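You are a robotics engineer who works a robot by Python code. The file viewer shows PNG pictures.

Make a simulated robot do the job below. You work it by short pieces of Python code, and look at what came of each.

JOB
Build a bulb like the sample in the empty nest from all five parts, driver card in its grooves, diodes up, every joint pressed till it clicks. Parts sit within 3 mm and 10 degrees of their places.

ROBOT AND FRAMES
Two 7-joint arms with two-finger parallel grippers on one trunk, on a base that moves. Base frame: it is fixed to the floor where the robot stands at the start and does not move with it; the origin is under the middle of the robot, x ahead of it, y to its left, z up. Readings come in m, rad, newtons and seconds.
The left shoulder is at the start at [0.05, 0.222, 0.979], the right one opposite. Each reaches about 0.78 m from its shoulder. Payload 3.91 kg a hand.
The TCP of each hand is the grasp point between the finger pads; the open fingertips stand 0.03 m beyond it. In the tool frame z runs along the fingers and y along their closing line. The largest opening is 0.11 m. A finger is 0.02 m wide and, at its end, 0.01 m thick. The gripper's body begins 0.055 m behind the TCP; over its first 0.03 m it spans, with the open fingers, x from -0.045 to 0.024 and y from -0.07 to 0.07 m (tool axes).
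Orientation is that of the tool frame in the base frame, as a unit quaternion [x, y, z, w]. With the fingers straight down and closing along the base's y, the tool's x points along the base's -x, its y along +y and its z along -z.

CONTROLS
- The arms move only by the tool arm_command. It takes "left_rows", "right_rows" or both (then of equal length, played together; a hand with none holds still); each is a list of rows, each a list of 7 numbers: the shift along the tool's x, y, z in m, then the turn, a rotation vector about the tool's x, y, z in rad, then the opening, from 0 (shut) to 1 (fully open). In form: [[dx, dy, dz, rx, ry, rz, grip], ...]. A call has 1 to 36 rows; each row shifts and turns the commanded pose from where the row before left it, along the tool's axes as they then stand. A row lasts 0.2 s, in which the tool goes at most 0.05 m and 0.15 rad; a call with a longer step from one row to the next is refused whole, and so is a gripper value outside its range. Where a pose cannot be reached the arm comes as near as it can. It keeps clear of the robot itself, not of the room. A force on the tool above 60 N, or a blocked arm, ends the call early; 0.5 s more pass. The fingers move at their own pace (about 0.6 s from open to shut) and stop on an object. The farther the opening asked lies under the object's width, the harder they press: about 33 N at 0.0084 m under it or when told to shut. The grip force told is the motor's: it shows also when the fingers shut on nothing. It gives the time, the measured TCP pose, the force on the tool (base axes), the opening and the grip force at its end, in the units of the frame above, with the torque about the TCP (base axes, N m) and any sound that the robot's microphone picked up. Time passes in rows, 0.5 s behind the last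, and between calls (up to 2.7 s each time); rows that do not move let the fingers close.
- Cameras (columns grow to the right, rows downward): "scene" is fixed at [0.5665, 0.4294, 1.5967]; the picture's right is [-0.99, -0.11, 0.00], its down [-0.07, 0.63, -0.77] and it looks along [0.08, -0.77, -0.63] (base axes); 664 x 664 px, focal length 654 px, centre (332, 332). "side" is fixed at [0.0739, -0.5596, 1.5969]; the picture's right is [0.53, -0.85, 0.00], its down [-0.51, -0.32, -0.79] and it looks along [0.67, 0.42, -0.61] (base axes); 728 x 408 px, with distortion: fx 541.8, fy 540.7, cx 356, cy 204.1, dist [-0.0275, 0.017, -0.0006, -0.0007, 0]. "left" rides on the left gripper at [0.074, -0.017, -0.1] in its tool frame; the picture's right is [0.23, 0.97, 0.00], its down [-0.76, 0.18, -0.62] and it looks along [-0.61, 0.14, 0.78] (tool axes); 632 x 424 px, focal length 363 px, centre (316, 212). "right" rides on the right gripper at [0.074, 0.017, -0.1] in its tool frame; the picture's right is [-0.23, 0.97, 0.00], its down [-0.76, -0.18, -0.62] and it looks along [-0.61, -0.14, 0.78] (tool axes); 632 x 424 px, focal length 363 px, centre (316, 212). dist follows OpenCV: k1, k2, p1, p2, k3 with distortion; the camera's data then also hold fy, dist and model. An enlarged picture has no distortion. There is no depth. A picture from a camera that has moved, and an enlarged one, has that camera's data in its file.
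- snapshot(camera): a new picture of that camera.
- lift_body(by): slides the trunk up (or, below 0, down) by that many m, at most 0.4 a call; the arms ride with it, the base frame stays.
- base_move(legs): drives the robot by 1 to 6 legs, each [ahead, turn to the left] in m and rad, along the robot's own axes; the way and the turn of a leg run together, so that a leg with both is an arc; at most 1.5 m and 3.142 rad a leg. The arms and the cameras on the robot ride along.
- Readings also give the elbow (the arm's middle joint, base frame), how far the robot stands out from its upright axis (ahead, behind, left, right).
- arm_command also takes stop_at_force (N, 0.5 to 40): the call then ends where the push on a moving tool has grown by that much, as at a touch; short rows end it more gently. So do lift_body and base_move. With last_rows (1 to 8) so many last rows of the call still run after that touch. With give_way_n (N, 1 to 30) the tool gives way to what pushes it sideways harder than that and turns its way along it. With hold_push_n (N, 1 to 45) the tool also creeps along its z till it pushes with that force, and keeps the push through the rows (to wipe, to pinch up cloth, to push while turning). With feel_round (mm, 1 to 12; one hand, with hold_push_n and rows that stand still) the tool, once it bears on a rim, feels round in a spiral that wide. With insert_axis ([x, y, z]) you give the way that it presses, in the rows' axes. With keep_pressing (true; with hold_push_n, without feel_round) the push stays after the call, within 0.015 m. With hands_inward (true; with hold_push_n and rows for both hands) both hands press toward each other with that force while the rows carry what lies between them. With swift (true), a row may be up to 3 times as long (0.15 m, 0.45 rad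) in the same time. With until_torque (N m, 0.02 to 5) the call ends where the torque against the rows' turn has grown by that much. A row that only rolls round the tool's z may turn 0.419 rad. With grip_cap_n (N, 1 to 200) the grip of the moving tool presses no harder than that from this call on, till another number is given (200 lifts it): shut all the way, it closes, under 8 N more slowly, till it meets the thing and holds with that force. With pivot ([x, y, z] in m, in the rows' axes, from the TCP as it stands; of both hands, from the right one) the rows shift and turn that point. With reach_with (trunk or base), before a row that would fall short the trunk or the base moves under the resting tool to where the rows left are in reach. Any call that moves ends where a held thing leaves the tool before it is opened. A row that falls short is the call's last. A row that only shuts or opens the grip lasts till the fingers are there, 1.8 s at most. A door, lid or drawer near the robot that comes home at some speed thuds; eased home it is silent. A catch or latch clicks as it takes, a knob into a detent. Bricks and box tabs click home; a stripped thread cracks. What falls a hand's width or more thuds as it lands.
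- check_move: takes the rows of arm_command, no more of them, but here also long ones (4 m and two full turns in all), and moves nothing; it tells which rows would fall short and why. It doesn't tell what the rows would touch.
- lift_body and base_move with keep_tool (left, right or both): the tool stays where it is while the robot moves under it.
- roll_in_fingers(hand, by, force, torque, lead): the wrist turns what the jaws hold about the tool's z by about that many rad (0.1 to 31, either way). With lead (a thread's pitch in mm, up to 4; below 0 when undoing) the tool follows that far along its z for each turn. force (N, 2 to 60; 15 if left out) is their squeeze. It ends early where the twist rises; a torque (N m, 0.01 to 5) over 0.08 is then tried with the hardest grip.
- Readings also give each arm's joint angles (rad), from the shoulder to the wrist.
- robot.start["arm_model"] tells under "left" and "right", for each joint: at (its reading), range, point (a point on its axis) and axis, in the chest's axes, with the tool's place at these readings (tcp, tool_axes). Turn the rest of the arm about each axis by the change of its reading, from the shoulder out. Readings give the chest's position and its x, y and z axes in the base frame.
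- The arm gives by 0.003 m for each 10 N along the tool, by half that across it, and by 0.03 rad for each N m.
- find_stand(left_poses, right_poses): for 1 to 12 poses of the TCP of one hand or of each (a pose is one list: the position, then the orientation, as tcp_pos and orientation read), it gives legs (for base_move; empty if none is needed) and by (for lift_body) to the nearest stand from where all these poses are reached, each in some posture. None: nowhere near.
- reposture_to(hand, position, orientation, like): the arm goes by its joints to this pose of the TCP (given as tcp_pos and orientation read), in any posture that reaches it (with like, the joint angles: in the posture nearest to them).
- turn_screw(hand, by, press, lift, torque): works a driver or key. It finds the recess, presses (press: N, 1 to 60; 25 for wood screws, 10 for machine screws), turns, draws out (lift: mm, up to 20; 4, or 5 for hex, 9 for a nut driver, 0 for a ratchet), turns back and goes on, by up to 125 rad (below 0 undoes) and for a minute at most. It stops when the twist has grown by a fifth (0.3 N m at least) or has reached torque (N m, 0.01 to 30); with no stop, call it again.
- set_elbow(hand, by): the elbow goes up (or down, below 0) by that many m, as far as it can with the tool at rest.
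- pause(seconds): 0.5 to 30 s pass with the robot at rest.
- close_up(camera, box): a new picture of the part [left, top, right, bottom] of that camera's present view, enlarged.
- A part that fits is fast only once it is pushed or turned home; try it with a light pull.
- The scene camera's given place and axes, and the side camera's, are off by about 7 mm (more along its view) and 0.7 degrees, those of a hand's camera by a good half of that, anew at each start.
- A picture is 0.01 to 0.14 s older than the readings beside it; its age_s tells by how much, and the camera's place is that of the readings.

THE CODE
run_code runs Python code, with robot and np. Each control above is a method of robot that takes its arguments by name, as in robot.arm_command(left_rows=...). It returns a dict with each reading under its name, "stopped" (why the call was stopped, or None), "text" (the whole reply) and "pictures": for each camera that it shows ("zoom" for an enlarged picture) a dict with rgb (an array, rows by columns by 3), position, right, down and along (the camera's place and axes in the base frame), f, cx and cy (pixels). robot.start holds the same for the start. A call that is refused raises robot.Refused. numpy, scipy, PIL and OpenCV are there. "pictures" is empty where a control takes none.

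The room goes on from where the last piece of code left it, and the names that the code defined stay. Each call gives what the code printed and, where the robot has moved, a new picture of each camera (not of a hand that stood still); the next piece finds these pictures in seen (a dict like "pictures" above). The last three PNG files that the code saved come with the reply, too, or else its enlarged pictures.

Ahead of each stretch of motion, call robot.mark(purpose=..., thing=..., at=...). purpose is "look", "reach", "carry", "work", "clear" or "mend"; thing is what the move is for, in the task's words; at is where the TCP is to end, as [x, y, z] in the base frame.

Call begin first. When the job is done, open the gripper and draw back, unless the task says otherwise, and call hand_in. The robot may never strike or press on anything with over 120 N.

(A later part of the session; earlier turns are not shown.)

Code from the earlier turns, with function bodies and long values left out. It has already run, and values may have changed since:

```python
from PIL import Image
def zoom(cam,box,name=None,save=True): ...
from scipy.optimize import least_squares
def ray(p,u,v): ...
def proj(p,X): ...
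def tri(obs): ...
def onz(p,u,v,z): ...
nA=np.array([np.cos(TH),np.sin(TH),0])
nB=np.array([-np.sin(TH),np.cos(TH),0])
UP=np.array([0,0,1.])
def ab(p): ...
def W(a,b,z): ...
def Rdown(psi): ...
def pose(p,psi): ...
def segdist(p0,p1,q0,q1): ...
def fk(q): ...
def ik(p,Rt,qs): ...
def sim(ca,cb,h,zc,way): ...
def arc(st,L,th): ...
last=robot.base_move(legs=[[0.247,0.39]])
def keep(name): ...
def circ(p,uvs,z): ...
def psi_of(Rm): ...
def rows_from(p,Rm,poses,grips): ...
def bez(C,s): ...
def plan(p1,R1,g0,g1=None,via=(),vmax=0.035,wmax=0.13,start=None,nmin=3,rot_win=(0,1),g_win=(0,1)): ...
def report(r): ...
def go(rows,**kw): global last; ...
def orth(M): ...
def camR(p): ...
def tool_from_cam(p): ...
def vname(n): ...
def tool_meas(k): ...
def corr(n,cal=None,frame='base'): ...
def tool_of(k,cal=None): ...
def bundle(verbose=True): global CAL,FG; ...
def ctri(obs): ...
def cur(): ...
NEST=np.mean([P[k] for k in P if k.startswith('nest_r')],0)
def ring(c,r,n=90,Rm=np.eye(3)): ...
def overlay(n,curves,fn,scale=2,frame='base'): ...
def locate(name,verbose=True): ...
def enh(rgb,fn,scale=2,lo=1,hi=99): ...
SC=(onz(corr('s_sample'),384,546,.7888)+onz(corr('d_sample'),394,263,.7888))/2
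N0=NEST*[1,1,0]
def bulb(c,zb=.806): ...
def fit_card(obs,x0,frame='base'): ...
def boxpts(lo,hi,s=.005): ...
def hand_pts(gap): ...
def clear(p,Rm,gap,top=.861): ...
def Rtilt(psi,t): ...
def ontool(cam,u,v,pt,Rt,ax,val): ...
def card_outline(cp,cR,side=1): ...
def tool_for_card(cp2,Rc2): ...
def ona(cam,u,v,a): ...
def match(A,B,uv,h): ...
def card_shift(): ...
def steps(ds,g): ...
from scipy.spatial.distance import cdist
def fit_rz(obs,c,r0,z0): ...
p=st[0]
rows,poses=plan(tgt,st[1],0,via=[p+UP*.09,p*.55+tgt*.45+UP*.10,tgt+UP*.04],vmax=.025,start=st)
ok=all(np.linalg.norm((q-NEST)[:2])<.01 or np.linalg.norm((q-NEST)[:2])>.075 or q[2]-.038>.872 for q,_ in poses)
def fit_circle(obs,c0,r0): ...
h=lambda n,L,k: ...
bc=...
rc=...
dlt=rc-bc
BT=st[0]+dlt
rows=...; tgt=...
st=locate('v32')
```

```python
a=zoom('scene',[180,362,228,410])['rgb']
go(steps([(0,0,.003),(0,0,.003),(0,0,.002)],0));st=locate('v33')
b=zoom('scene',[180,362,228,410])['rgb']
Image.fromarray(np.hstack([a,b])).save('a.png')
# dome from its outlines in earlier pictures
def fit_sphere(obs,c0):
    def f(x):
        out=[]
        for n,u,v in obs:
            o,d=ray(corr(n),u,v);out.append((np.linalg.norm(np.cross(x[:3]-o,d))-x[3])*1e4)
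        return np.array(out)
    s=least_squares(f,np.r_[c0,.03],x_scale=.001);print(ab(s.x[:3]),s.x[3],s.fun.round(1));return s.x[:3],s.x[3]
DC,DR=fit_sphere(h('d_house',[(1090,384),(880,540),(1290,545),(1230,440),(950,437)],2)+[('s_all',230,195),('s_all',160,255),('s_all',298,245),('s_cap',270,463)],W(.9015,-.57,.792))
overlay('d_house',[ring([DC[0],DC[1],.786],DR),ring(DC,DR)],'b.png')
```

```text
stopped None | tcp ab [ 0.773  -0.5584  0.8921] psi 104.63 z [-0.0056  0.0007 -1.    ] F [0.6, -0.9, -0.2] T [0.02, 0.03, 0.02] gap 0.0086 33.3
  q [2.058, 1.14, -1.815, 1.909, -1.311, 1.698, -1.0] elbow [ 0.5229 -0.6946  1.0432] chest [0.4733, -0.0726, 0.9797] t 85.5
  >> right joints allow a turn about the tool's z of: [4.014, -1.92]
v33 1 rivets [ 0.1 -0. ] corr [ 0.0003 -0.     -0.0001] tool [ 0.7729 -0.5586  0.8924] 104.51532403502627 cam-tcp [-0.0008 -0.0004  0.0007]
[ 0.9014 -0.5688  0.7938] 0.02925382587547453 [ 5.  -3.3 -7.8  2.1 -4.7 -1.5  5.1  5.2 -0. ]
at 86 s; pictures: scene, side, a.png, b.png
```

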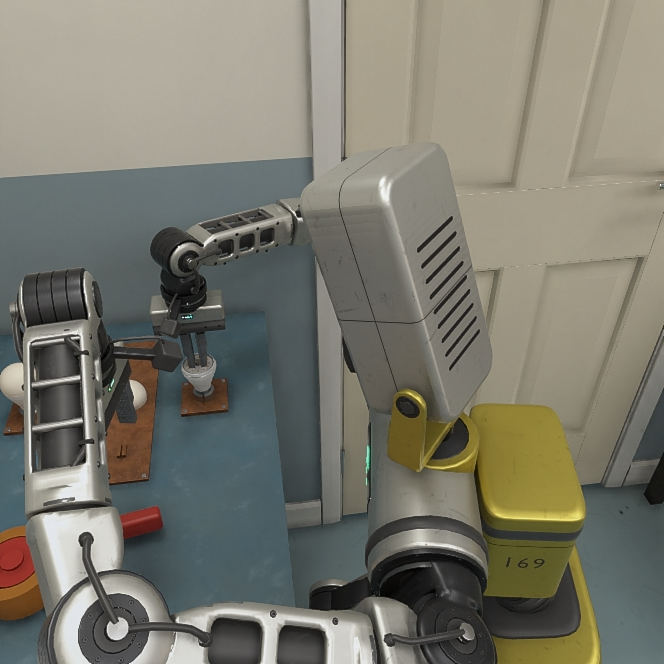

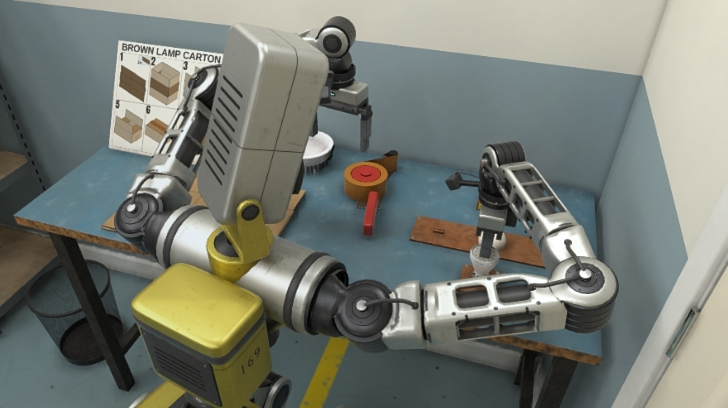

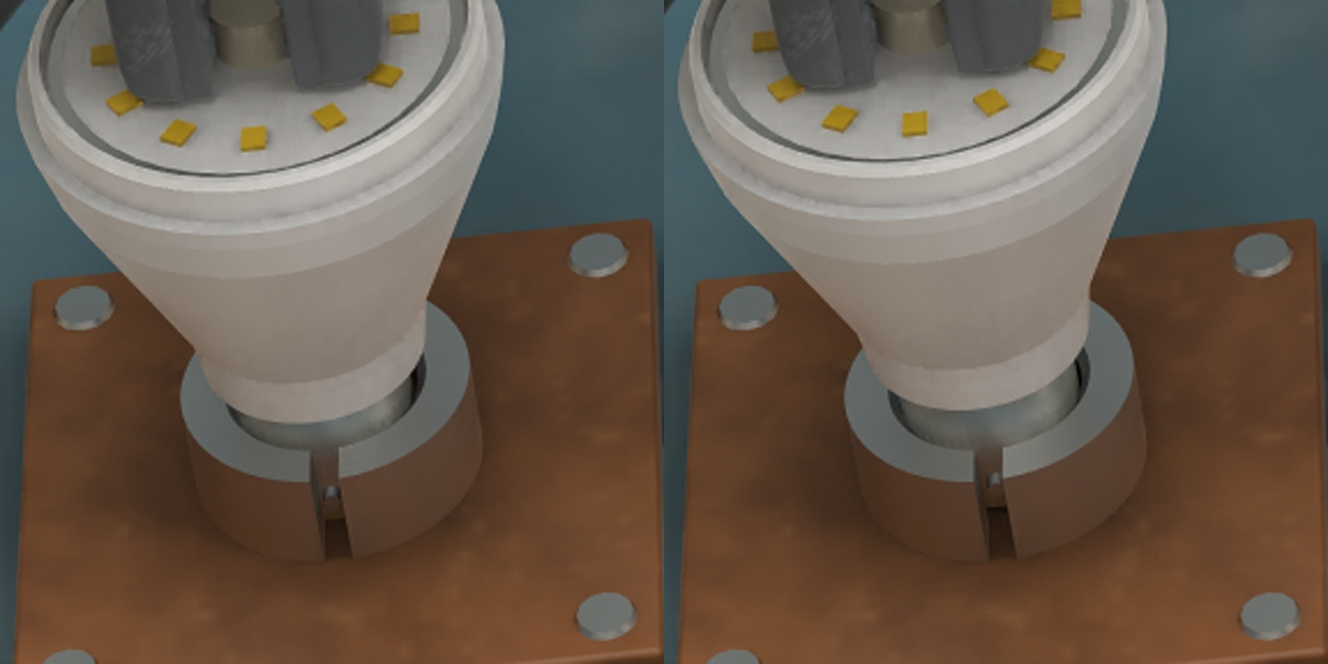

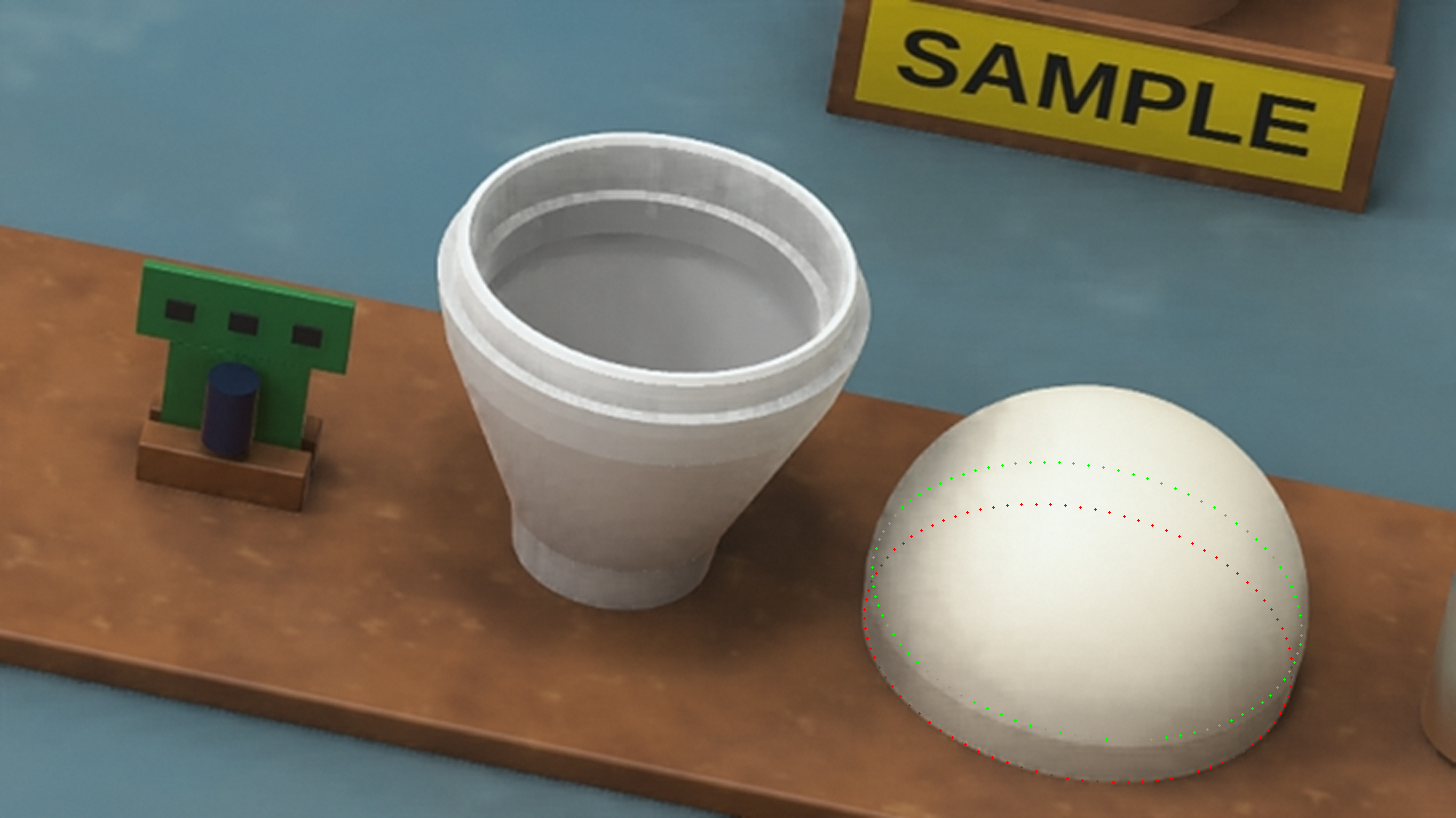

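```python
go(steps([(-.0002,0,-.0014),(0,0,-.0014)],0))
robot.mark(purpose='clear',thing='diode board',at=list(map(float,st[0]+UP*.02)))
go([[0,0,0,0,0,0,.024/.11]]);st=locate('v34');p=st[0]
tgt=W(.9015,-.569,.845)
rows,poses=plan(tgt,Rdown(104.4),.024/.11,.080/.11,via=[p+UP*.035,p+UP*.04+nA*.02,tgt+UP*.08,tgt+UP*.04],vmax=.022,start=st,g_win=(.15,.75))
dm=[]
for (q,R_),r_ in zip(poses,rows):
    Y=q+hand_pts(r_[6]*.11)['fing']@R_.T
    dm.append((round(float(np.linalg.norm(Y-DC,axis=1).min()-.03),3),round(float(cdist(Y,NEST*[1,1,0]+np.outer(np.linspace(.86,.868,5),UP)).min()-.005),3)))
print(dm)
if min(min(x) for x in dm)>.005:
    robot.mark(purpose='reach',thing='dome',at=[float(tgt[0]),float(tgt[1]),.818])
    go(rows);st=locate('v35')
    zoom('right',[190,45,420,199],'v35_d');overlay('v35_d',[ring([DC[0],DC[1],.786],.0295),ring([DC[0],DC[1],.7925],.03)],'a.png')
    enh(zoom('scene',[172,348,227,403],'s35_b')['rgb'],'b.png',1.5,0,100)
```

```text
stopped None | tcp ab [ 0.7729 -0.5573  0.8906] psi 104.63 z [-0.0028  0.0003 -1.    ] F [-0.4, 0.0, 1.9] T [0.02, 0.01, 0.03] gap 0.0086 32.8
  q [2.054, 1.141, -1.815, 1.915, -1.316, 1.693, -1.0] elbow [ 0.5226 -0.6972  1.0435] chest [0.4732, -0.0726, 0.9799] t 86.4
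  >> right joints allow a turn about the tool's z of: [4.014, -1.92]
stopped None | tcp ab [ 0.7729 -0.5572  0.8902] psi 104.63 z [-0.0028  0.0003 -1.    ] F [0.2, 0.1, 2.0] T [0.01, 0.01, 0.01] gap 0.0232 0.6
  q [2.054, 1.141, -1.815, 1.915, -1.316, 1.693, -0.998] elbow [ 0.5226 -0.6972  1.0435] chest [0.4732, -0.0726, 0.9798] t 86.9
  >> right_mean force: [0.1, -0.2, 2.25]
  >> right joints allow a turn about the tool's z of: [4.014, -1.92]
v34 1 rivets [0.2 0.1] corr [ 0.0004 -0.0005 -0.    ] tool [ 0.7729 -0.5582  0.8904] 104.49458511826703 cam-tcp [-0.0009 -0.0012  0.0005]
[(0.094, 0.006), (0.097, 0.006), (0.098, 0.009), (0.093, 0.014), (0.085, 0.017), (0.074, 0.02), (0.064, 0.028), (0.056, 0.04), (0.048, 0.051), (0.041, 0.06), (0.033, 0.066), (0.025, 0.068), (0.019, 0.069), (0.015, 0.069)]
stopped None | tcp ab [ 0.9018 -0.5685  0.8446] psi 104.38 z [ 0.0019  0.004  -1.    ] F [0.7, -1.2, 0.2] T [0.01, -0.02, 0.01] gap 0.0803 0.0
  q [1.868, 0.782, -1.868, 1.347, -1.346, 1.534, -1.23] elbow [ 0.626  -0.6512  1.0404] chest [0.4733, -0.0726, 0.9797] t 90.2
  >> right joints allow a turn about the tool's z of: [4.363, -1.745]
v35 1 rivets [0.1 0.1] corr [ 0.     -0.0007  0.    ] tool [ 0.9012 -0.5702  0.8445] 104.4255520990294 cam-tcp [-0.0013 -0.002  -0.0003]
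at 90 s; pictures: scene, right, side, a.png, b.png
```

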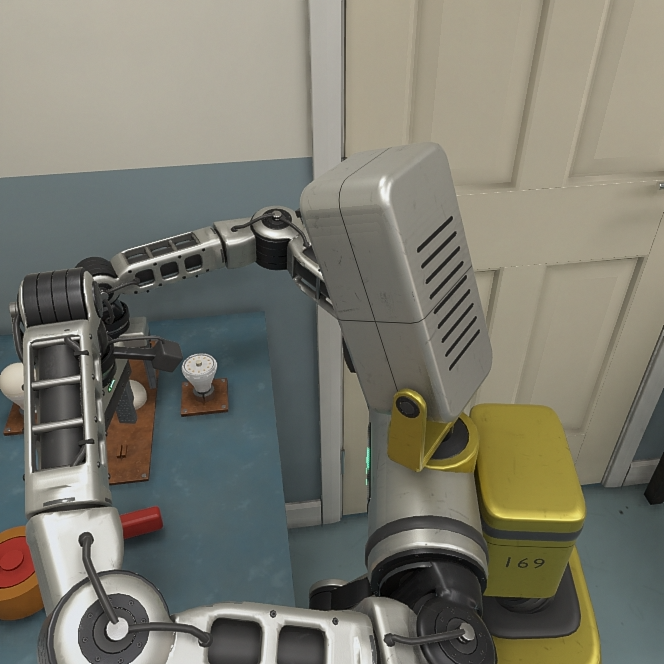

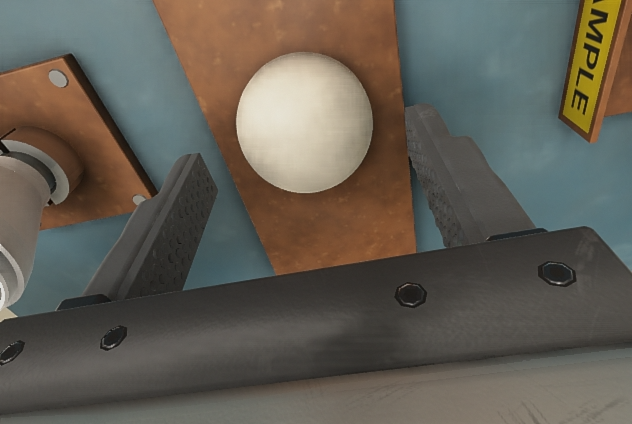

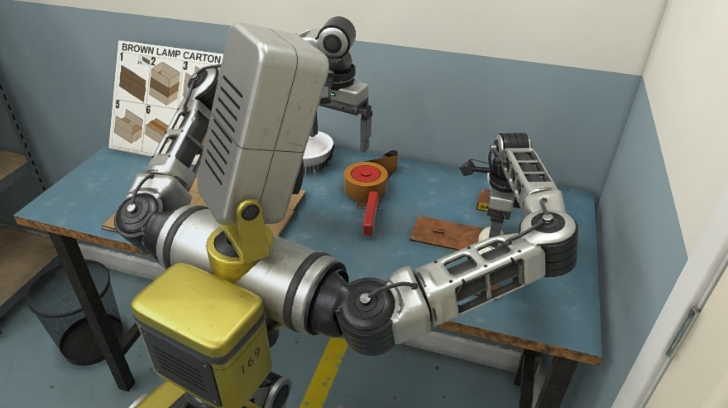

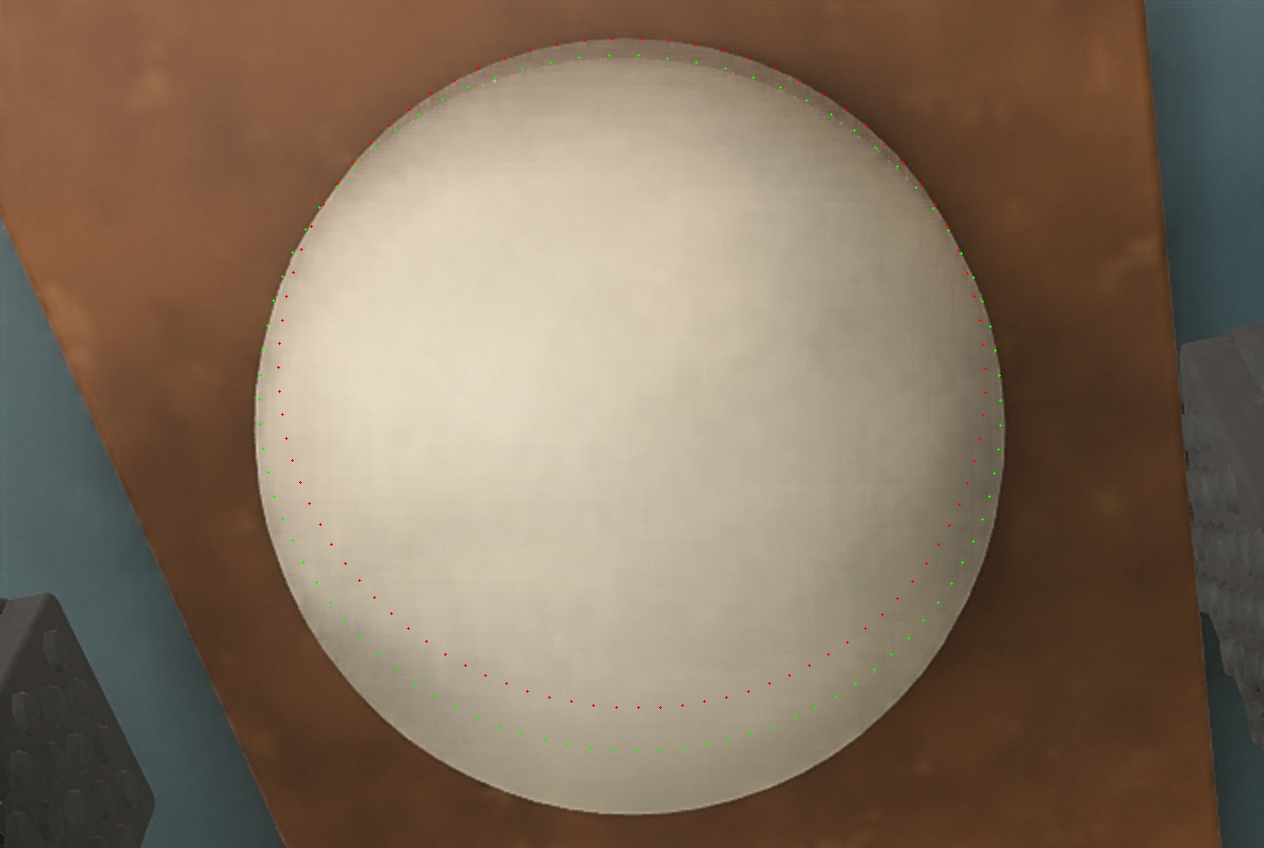

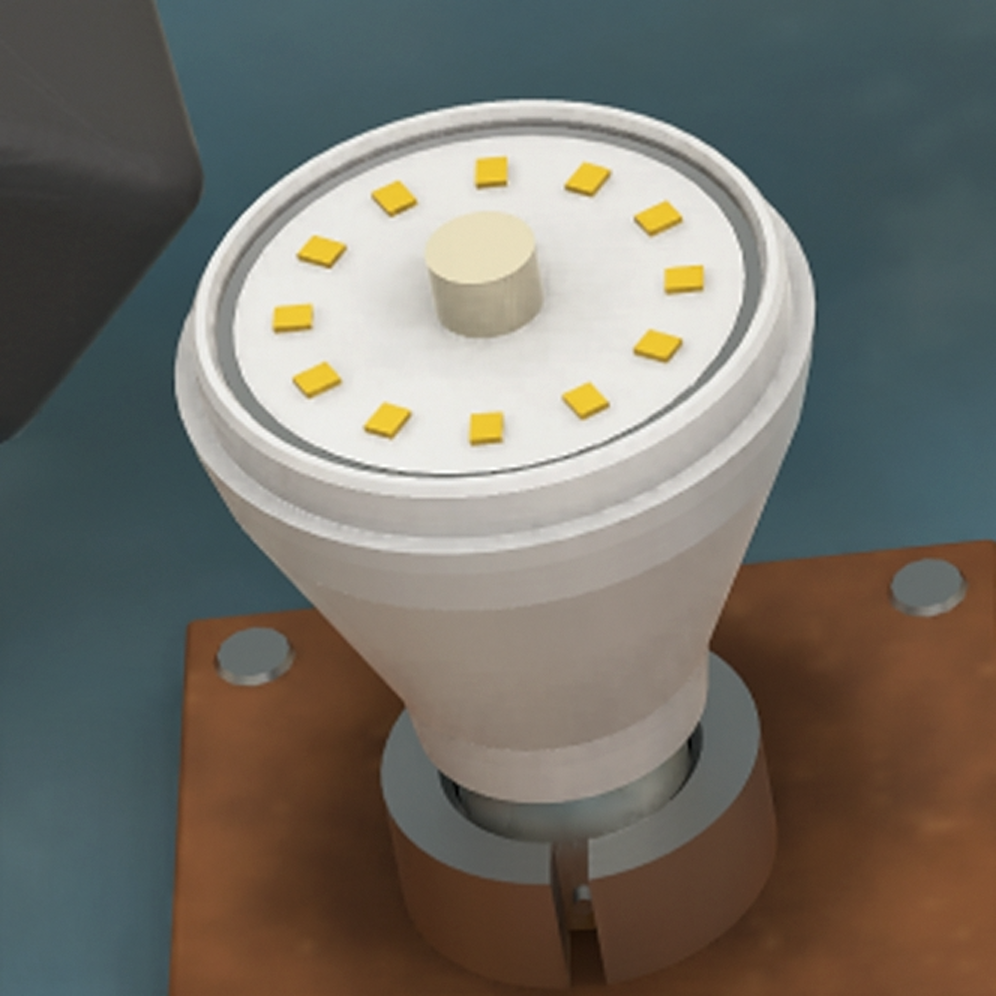

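```python
tgt=np.array([DC[0],DC[1],.8188])
rows,_=plan(tgt,Rdown(104.4),.080/.11,.072/.11,via=[tgt+UP*.017],vmax=.007,start=tool_of('v35'))
go(rows,stop_at_force=4);st=locate('v36');DB=np.array([DC[0],DC[1],.786]);e=st[1].T@(DB-st[0]);print('dome bottom in tool',e)
if abs(e[1])<.002 and abs(e[0])<.003 and e[2]<.034:
    go([[0,0,0,0,0,0,0]]);st=locate('v37');p=st[0];db_t=st[1].T@(DB-st[0]);db_t[1]=0;dax=st[1].T@UP
    zoom('right',[180,70,430,238],'v37_d')
    if .056<last['right_finger_gap']<.062:
        tgt=NEST.copy()-(st[1]@db_t)*[1,1,0];tgt[2]=.8665+db_t[2]
        rows,poses=plan(tgt,st[1],0,via=[p+UP*.09,p*.7+tgt*.3+UP*.11,tgt+UP*.055],vmax=.025,start=st)
        for q,_ in poses: print(round(np.linalg.norm((q-NEST)[:2]),3),round(q[2]-db_t[2],3),end=' | ')
        if all(np.linalg.norm((q-NEST)[:2])<.01 or np.linalg.norm((q-NEST)[:2])>.09 or q[2]-db_t[2]>.876 for q,_ in poses):
            robot.mark(purpose='carry',thing='dome',at=[float(tgt[0]),float(tgt[1]),.888])
            go(rows);st=locate('v38')
            c=st[0]+st[1]@db_t;u=st[1]@dax;print('dome bottom',ab(c),ab(u))
            cv=[ring(c,.0295),ring(c+u*.0065,.03),ring(N0+UP*.861,.0273),ring(N0+UP*.856,.0294)]
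            zoom('right',[180,55,430,223],'v38_d');overlay('v38_d',cv,'a.png')
            zoom('scene',[170,338,227,395],'s38_d');overlay('s38_d',cv,'b.png',1.5)
```

```text
stopped None | tcp ab [ 0.9012 -0.5685  0.8187] psi 104.38 z [ 0.0019  0.004  -1.    ] F [0.1, -0.4, 0.1] T [0.01, 0.01, 0.02] gap 0.0734 0.1
  q [1.822, 0.787, -1.876, 1.368, -1.37, 1.482, -1.216] elbow [ 0.6234 -0.6479  1.0297] chest [0.4733, -0.0726, 0.9797] t 91.7
  >> right joints allow a turn about the tool's z of: [4.363, -1.745]
v36 1 rivets [ 0.1 -0.2] corr [ 0.0003  0.0004 -0.0003] tool [ 0.9013 -0.5682  0.8191] 104.42597748238911 cam-tcp [-0.0005 -0.0002  0.0015]
dome bottom in tool [-0.0006  0.0001  0.0331]
stopped None | tcp ab [ 0.9012 -0.5689  0.8186] psi 104.13 z [-0.0052  0.0035 -1.    ] F [0.5, 0.4, 0.7] T [-0.01, 0.01, -0.03] gap 0.0585 33.3
  q [1.82, 0.784, -1.876, 1.358, -1.367, 1.489, -1.22] elbow [ 0.6277 -0.6486  1.0302] chest [0.4733, -0.0726, 0.9797] t 92.7
  >> right_mean force: [0.19, 0.16, 0.11]
  >> right joints allow a turn about the tool's z of: [4.363, -1.745]
v37 2 rivets [-0.   0.1  0.1 -0.3] corr [ 0.0002  0.     -0.0005] tool [ 0.9008 -0.5687  0.8184] 104.33190589373496 cam-tcp [-0.0013  0.0004  0.0007]
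0.129 0.801 | 0.127 0.821 | 0.121 0.844 | 0.11 0.866 | 0.095 0.885 | 0.074 0.898 | 0.053 0.904 | 0.032 0.903 | 0.016 0.896 | 0.006 0.886 | 0.001 0.875 | 0.0 0.866 | stopped None | tcp ab [ 0.7711 -0.5576  0.8983] psi 104.22 z [-0.0053  0.0035 -1.    ] F [0.6, -0.7, 0.7] T [-0.04, 0.0, 0.02] gap 0.0585 33.0
  q [2.066, 1.141, -1.803, 1.909, -1.3, 1.714, -0.995] elbow [ 0.5224 -0.6973  1.0422] chest [0.4733, -0.0726, 0.9798] t 95.5
  >> right joints allow a turn about the tool's z of: [4.014, -1.92]
v38 1 rivets [0.2 0.2] corr [ 0.0003 -0.0009  0.    ] tool [ 0.771  -0.558   0.8983] 104.27959671862281 cam-tcp [-0.0007  0.001  -0.0001]
dome bottom [ 0.7708 -0.558   0.8659] [ 0.0005 -0.0008  1.    ]
at 96 s; pictures: scene, right, side, a.png, b.png
```

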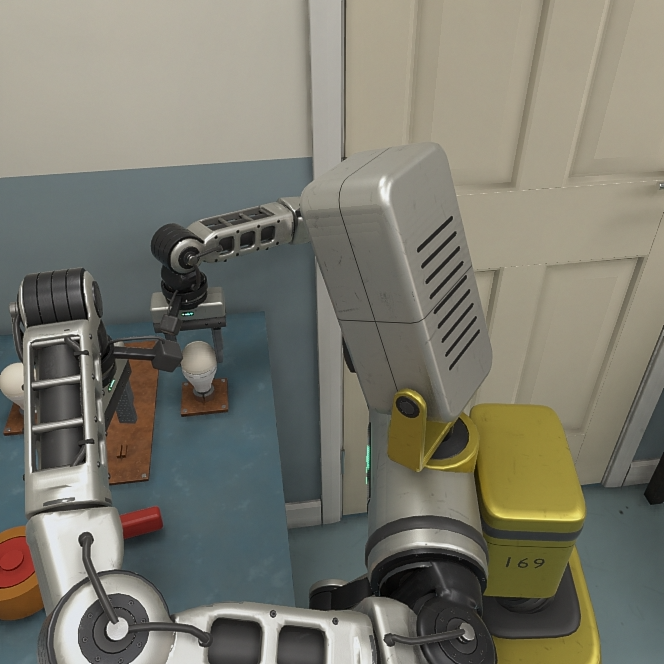

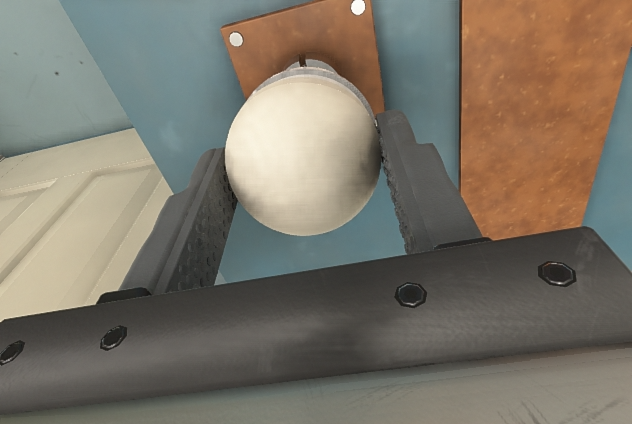

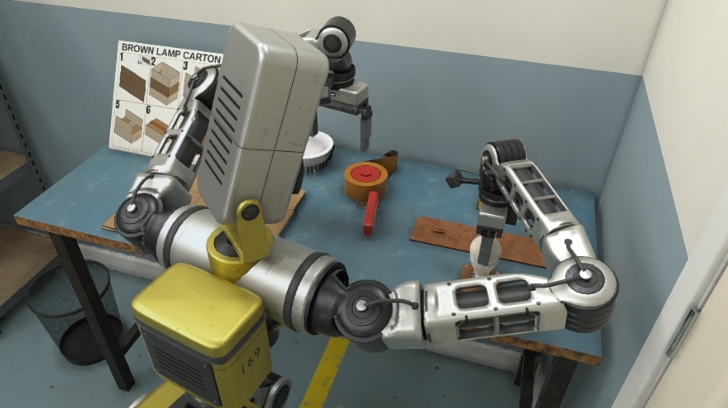

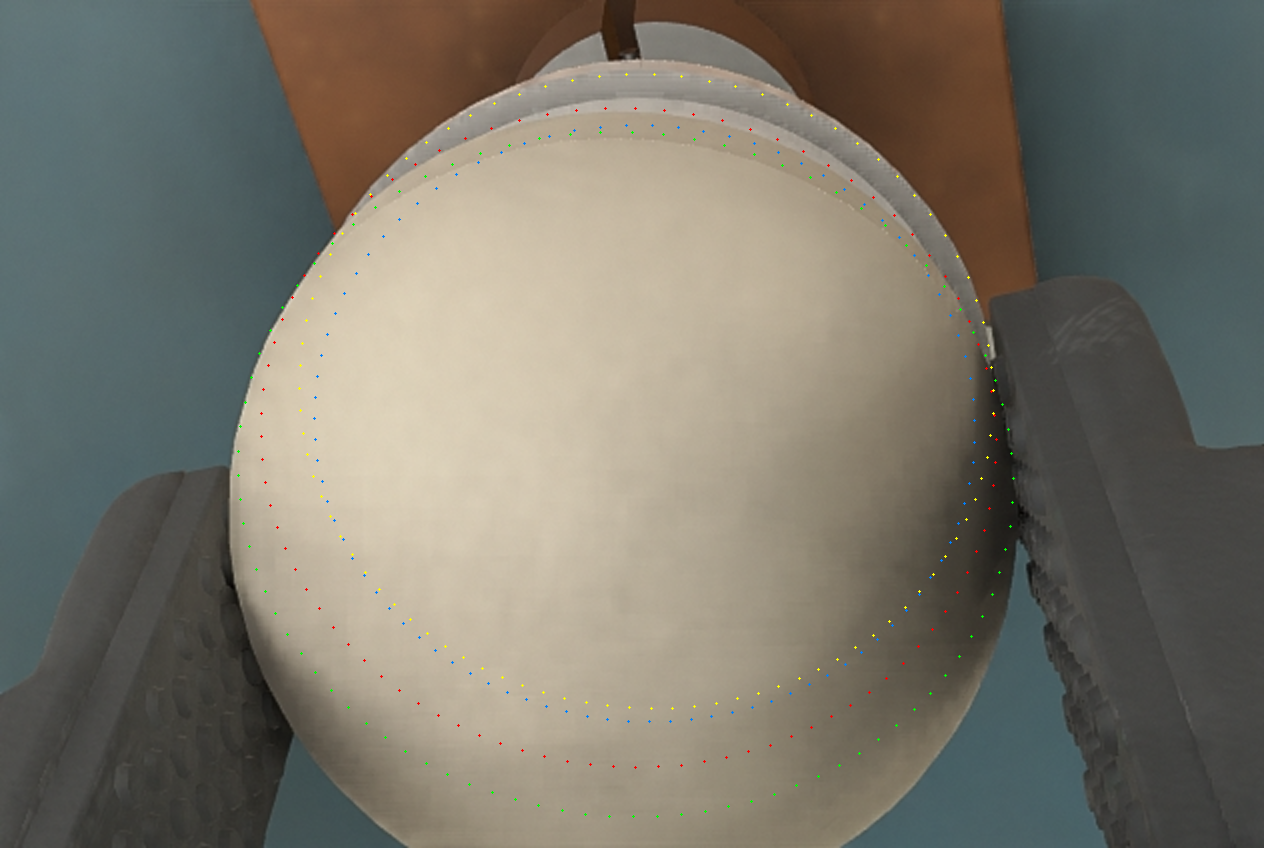

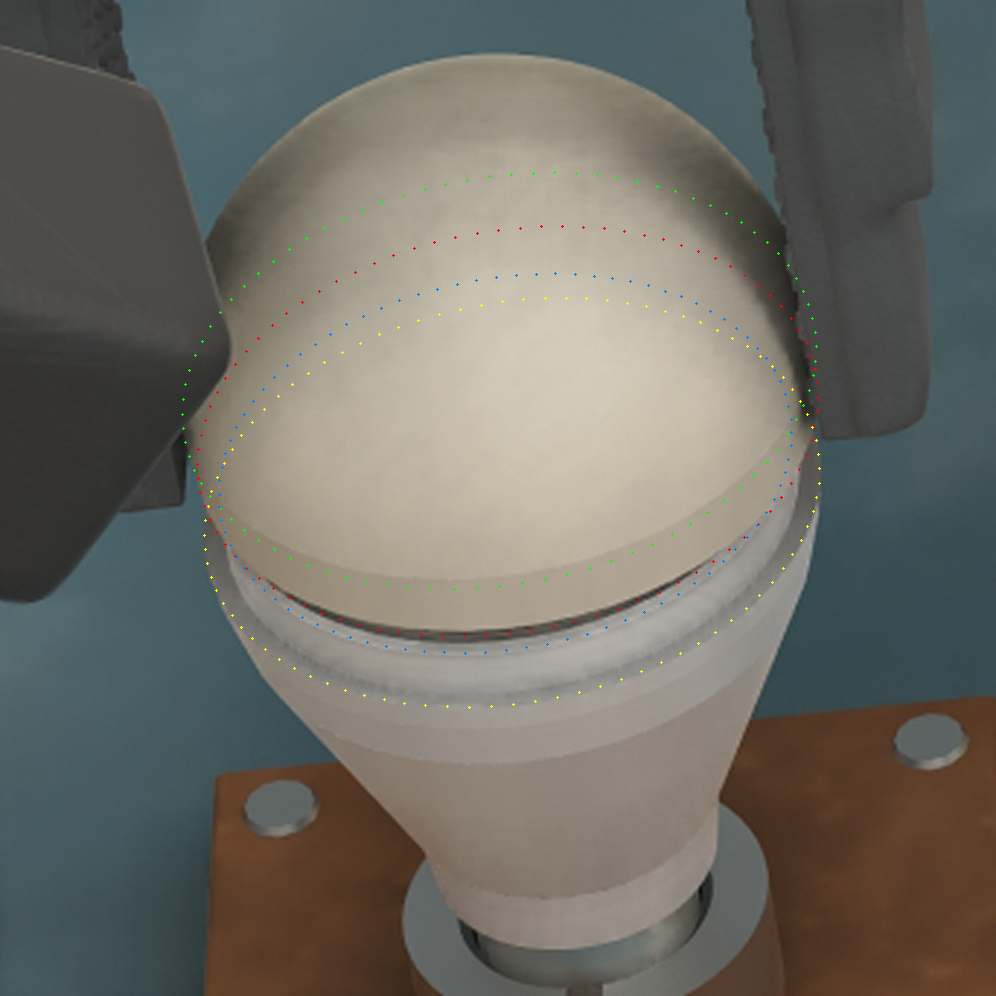

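```python
st=tool_of('v38');DT=st[0]+W(.0009,-.0007,0)
go(steps([(.0007,-.0005,-.0015),(0,0,-.0015)],0));st=locate('v39');left=ab(DT-st[0]);print('left',left)
if np.linalg.norm(left[:2])<.001:
    robot.mark(purpose='work',thing='dome onto housing',at=[float(DT[0]),float(DT[1]),.8884])
    n=int(round((st[0][2]-.882)/.0015))
    go(steps([(left[0]*.7,left[1]*.7,-.0008)]+[(0,0,-.0015)]*n,0),stop_at_force=16);st=locate('v40')
Image.fromarray(zoom('right',[180,55,430,223])['rgb']).resize((1264,848),Image.BICUBIC).save('a.png')
enh(zoom('scene',[168,340,232,404],'s40_d')['rgb'],'b.png',1.5,0,100)
```

```text
stopped None | tcp ab [ 0.771  -0.5595  0.8938] psi 104.22 z [-0.0053  0.0035 -1.    ] F [0.0, 0.4, 0.1] T [0.03, -0.01, -0.02] gap 0.0585 32.9
  q [2.058, 1.143, -1.806, 1.909, -1.307, 1.707, -0.998] elbow [ 0.5242 -0.6939  1.0383] chest [0.4733, -0.0727, 0.9798] t 96.2
  >> right joints allow a turn about the tool's z of: [4.014, -1.92]
v39 1 rivets [0.2 0.1] corr [ 0.0006 -0.0006 -0.    ] tool [ 0.7717 -0.5591  0.8942] 104.15059343759496 cam-tcp [0.0002 0.002  0.0009]
left [0.0002 0.0004 0.0041]
stopped None | tcp ab [ 0.7713 -0.5588  0.8868] psi 104.22 z [-0.0088 -0.0017 -1.    ] F [-2.4, -2.8, 8.6] T [-0.18, 0.26, 0.0] gap 0.0585 32.5
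  q [2.063, 1.138, -1.836, 1.915, -1.314, 1.682, -0.995] elbow [ 0.5236 -0.6928  1.0406] chest [0.4735, -0.0701, 0.9791] t 98.2
  >> right joints allow a turn about the tool's z of: [4.014, -1.92]
  >> heard: snap
v40 1 rivets [ 0.2 -0.2] corr [ 0.0006  0.0002 -0.0002] tool [ 0.7723 -0.5578  0.8874] 104.29582395226747 cam-tcp [0.0009 0.0014 0.0016]
at 98 s; pictures: scene, right, side, a.png, b.png
```

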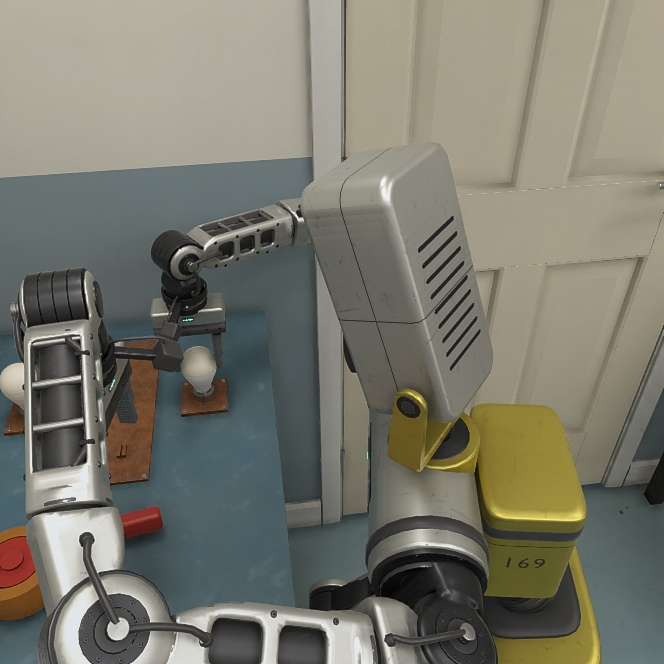

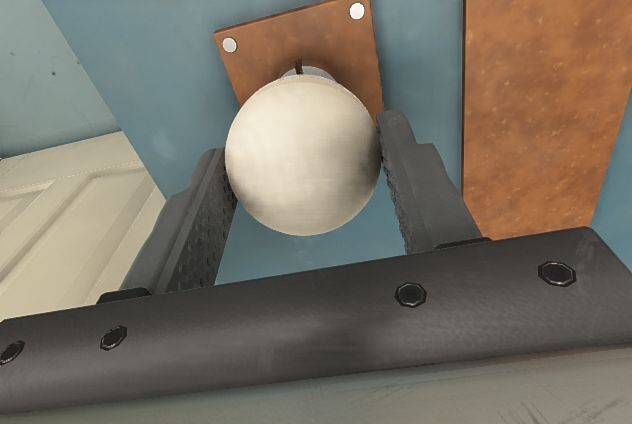

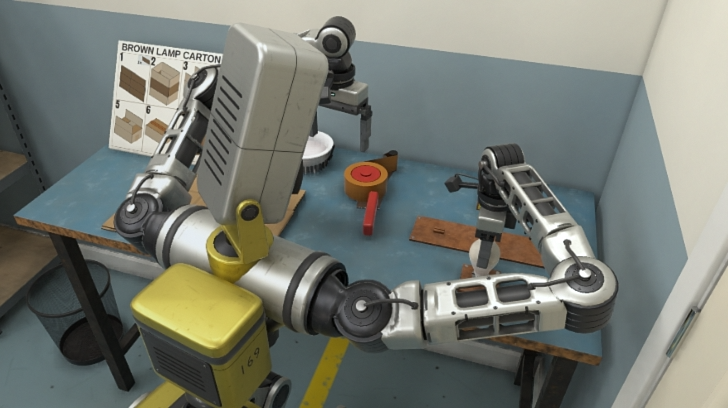

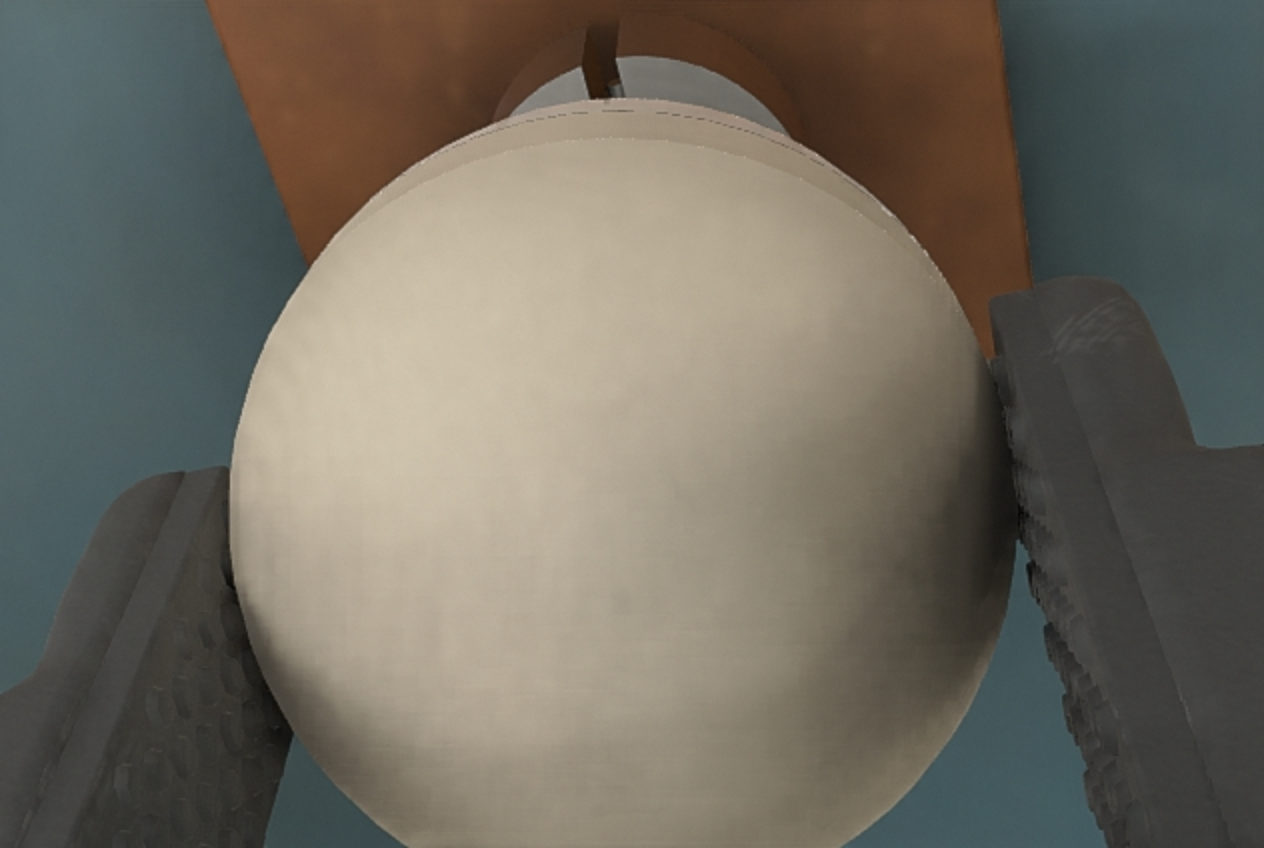

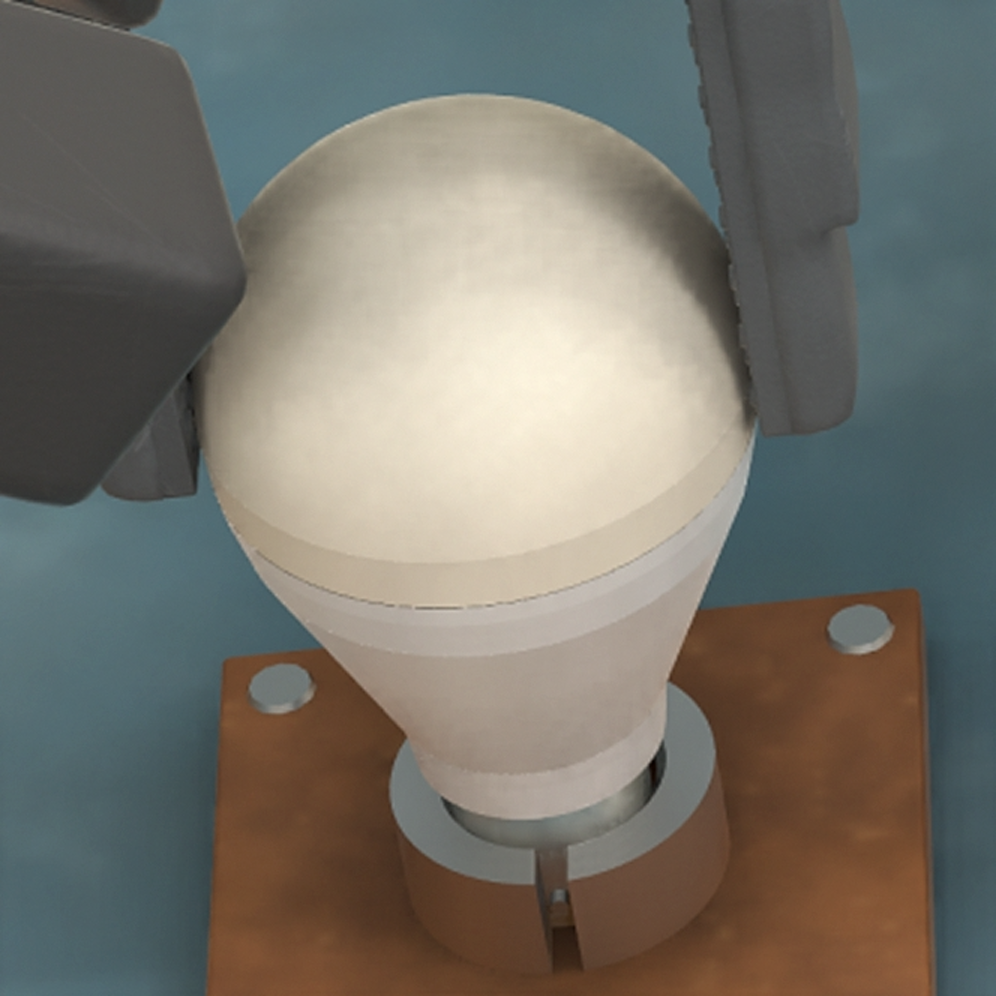

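```python
a=zoom('scene',[180,362,228,410])['rgb']
go(steps([(-.0004,-.0005,.0025),(0,0,.0025),(0,0,.002)],0));st=locate('v41')
b=zoom('scene',[180,362,228,410])['rgb']
Image.fromarray(np.hstack([a,b])).save('a.png')
```

```text
stopped None | tcp ab [ 0.7715 -0.5585  0.8896] psi 104.13 z [-0.0016 -0.0012 -1.    ] F [-0.4, 0.0, -0.1] T [-0.01, 0.06, 0.0] gap 0.0585 33.8
  q [2.066, 1.145, -1.833, 1.923, -1.316, 1.684, -0.993] elbow [ 0.5246 -0.6973  1.0435] chest [0.4735, -0.0712, 0.98] t 99.2
  >> right joints allow a turn about the tool's z of: [4.014, -1.92]
v41 1 rivets [ 0.2 -0.1] corr [ 0.0005 -0.     -0.0001] tool [ 0.7718 -0.5582  0.8893] 104.20386244885057 cam-tcp [-0.0006  0.0007 -0.0004]
at 99 s; pictures: scene, side, a.png
```

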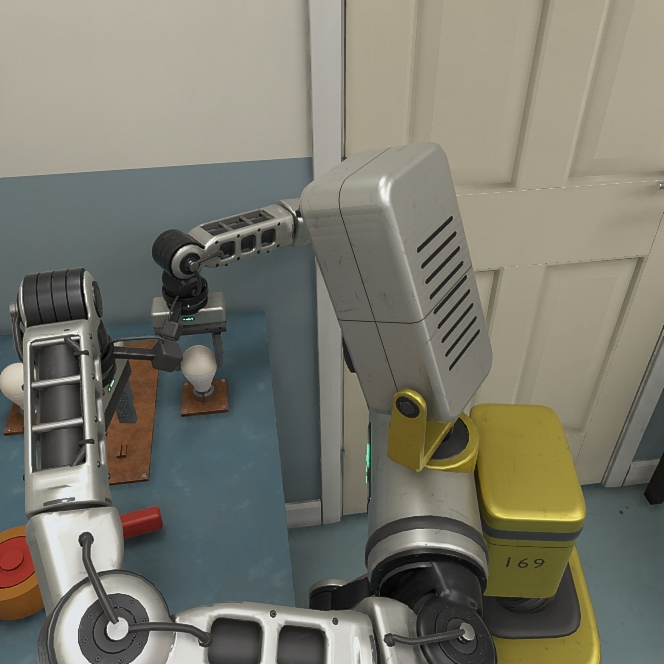

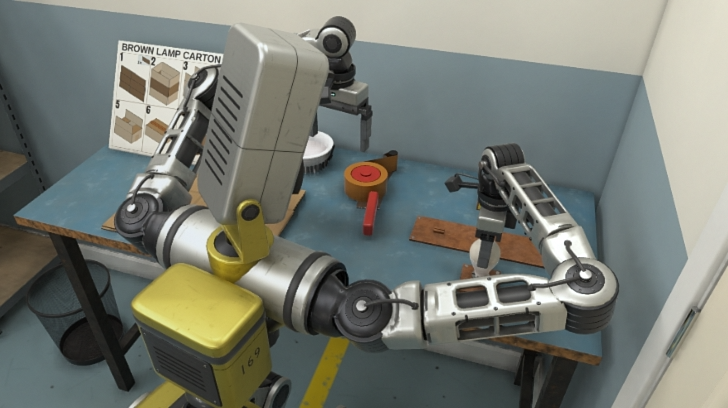

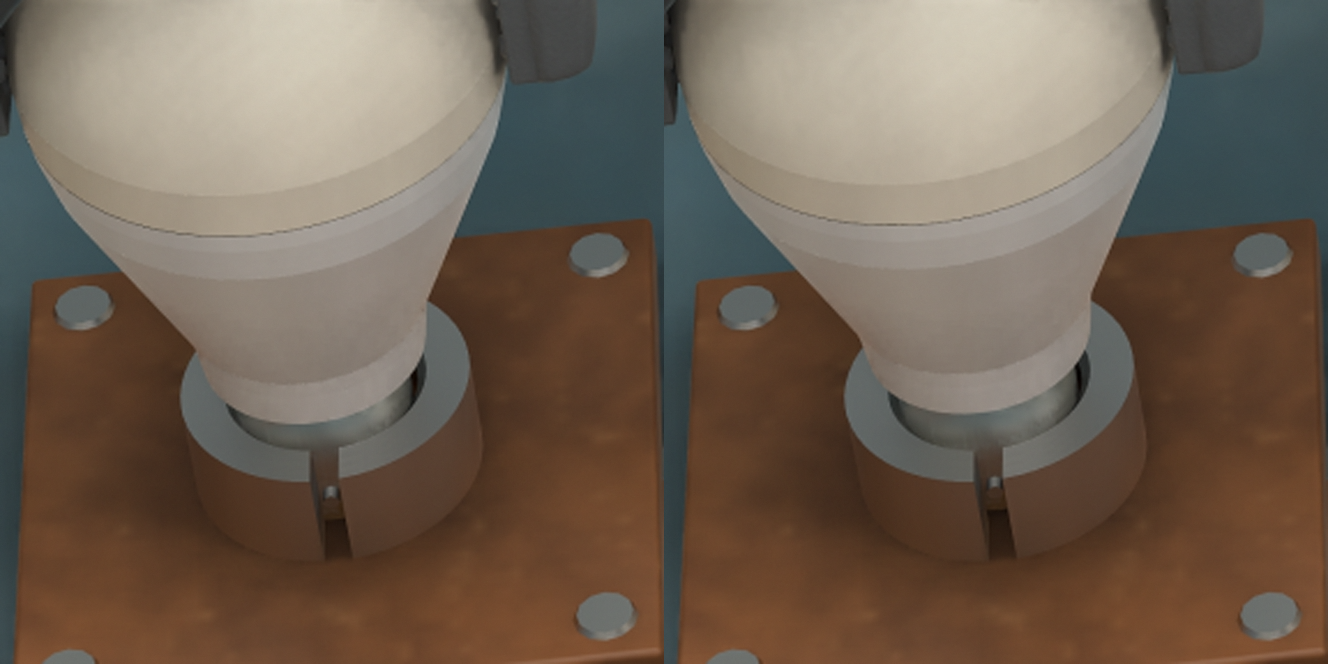

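```python
go(steps([(0,-.0002,-.0012),(0,0,-.0012)],0))
st=cur();p=st[0];tgt=p+UP*.14-nA*.02
robot.mark(purpose='clear',thing='bulb',at=list(map(float,tgt)))
go([[0,0,0,0,0,0,.085/.11]])
rows,_=plan(tgt,st[1],.085/.11,1,via=[p+UP*.06,p+UP*.11],vmax=.025,start=st)
go(rows);locate('v42')
zoom('scene',[160,338,240,418],'s42')
def bulb2(c): return [ring(c+UP*.802,.018),ring(c+UP*.809,.0137),ring(c+UP*.856,.0295)]
overlay('s42',bulb2(N0),'a.png',1.5);overlay('s_sample',bulb2(SC),'b.png',1.5)
Image.fromarray(zoom('side',[430,150,600,300])['rgb']).save('c.png')
```

```text
stopped None | tcp ab [ 0.7714 -0.5581  0.8883] psi 104.13 z [ 0.0012 -0.0016 -1.    ] F [0.2, 0.0, 1.9] T [-0.01, 0.02, 0.01] gap 0.0585 32.9
  q [2.063, 1.145, -1.833, 1.925, -1.319, 1.681, -0.993] elbow [ 0.5222 -0.6974  1.0386] chest [0.4734, -0.0712, 0.9801] t 99.9
  >> right joints allow a turn about the tool's z of: [4.014, -1.92]
stopped None | tcp ab [ 0.772  -0.5582  0.8863] psi 104.13 z [-0.0016 -0.0012 -1.    ] F [0.1, 0.7, -0.8] T [-0.02, 0.0, 0.02] gap 0.0849 0.0
  q [2.063, 1.147, -1.834, 1.927, -1.321, 1.679, -0.991] elbow [ 0.5222 -0.6974  1.0386] chest [0.4735, -0.0712, 0.98] t 100.5
  >> right_mean force: [0.25, 0.06, 0.76]
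  >> right joints allow a turn about the tool's z of: [4.014, -1.92]
stopped None | tcp ab [ 0.75   -0.5584  1.0252] psi 104.22 z [-0.0068  0.0023 -1.    ] F [-0.9, 0.1, 0.2] T [0.02, -0.01, 0.02] gap 0.1077 0.1
  q [2.398, 1.04, -1.831, 1.723, -1.075, 1.962, -1.031] elbow [ 0.5186 -0.677   1.1007] chest [0.4738, -0.0714, 0.9789] t 102.5
  >> right joints allow a turn about the tool's z of: [4.189, -1.92]
v42 0 rivets [] corr [0. 0. 0.] tool [ 0.7499 -0.5592  1.0259] 104.29964637939096 cam-tcp [-0.0002 -0.0018  0.0014]
at 103 s; pictures: scene, right, side, a.png, b.png, c.png
```

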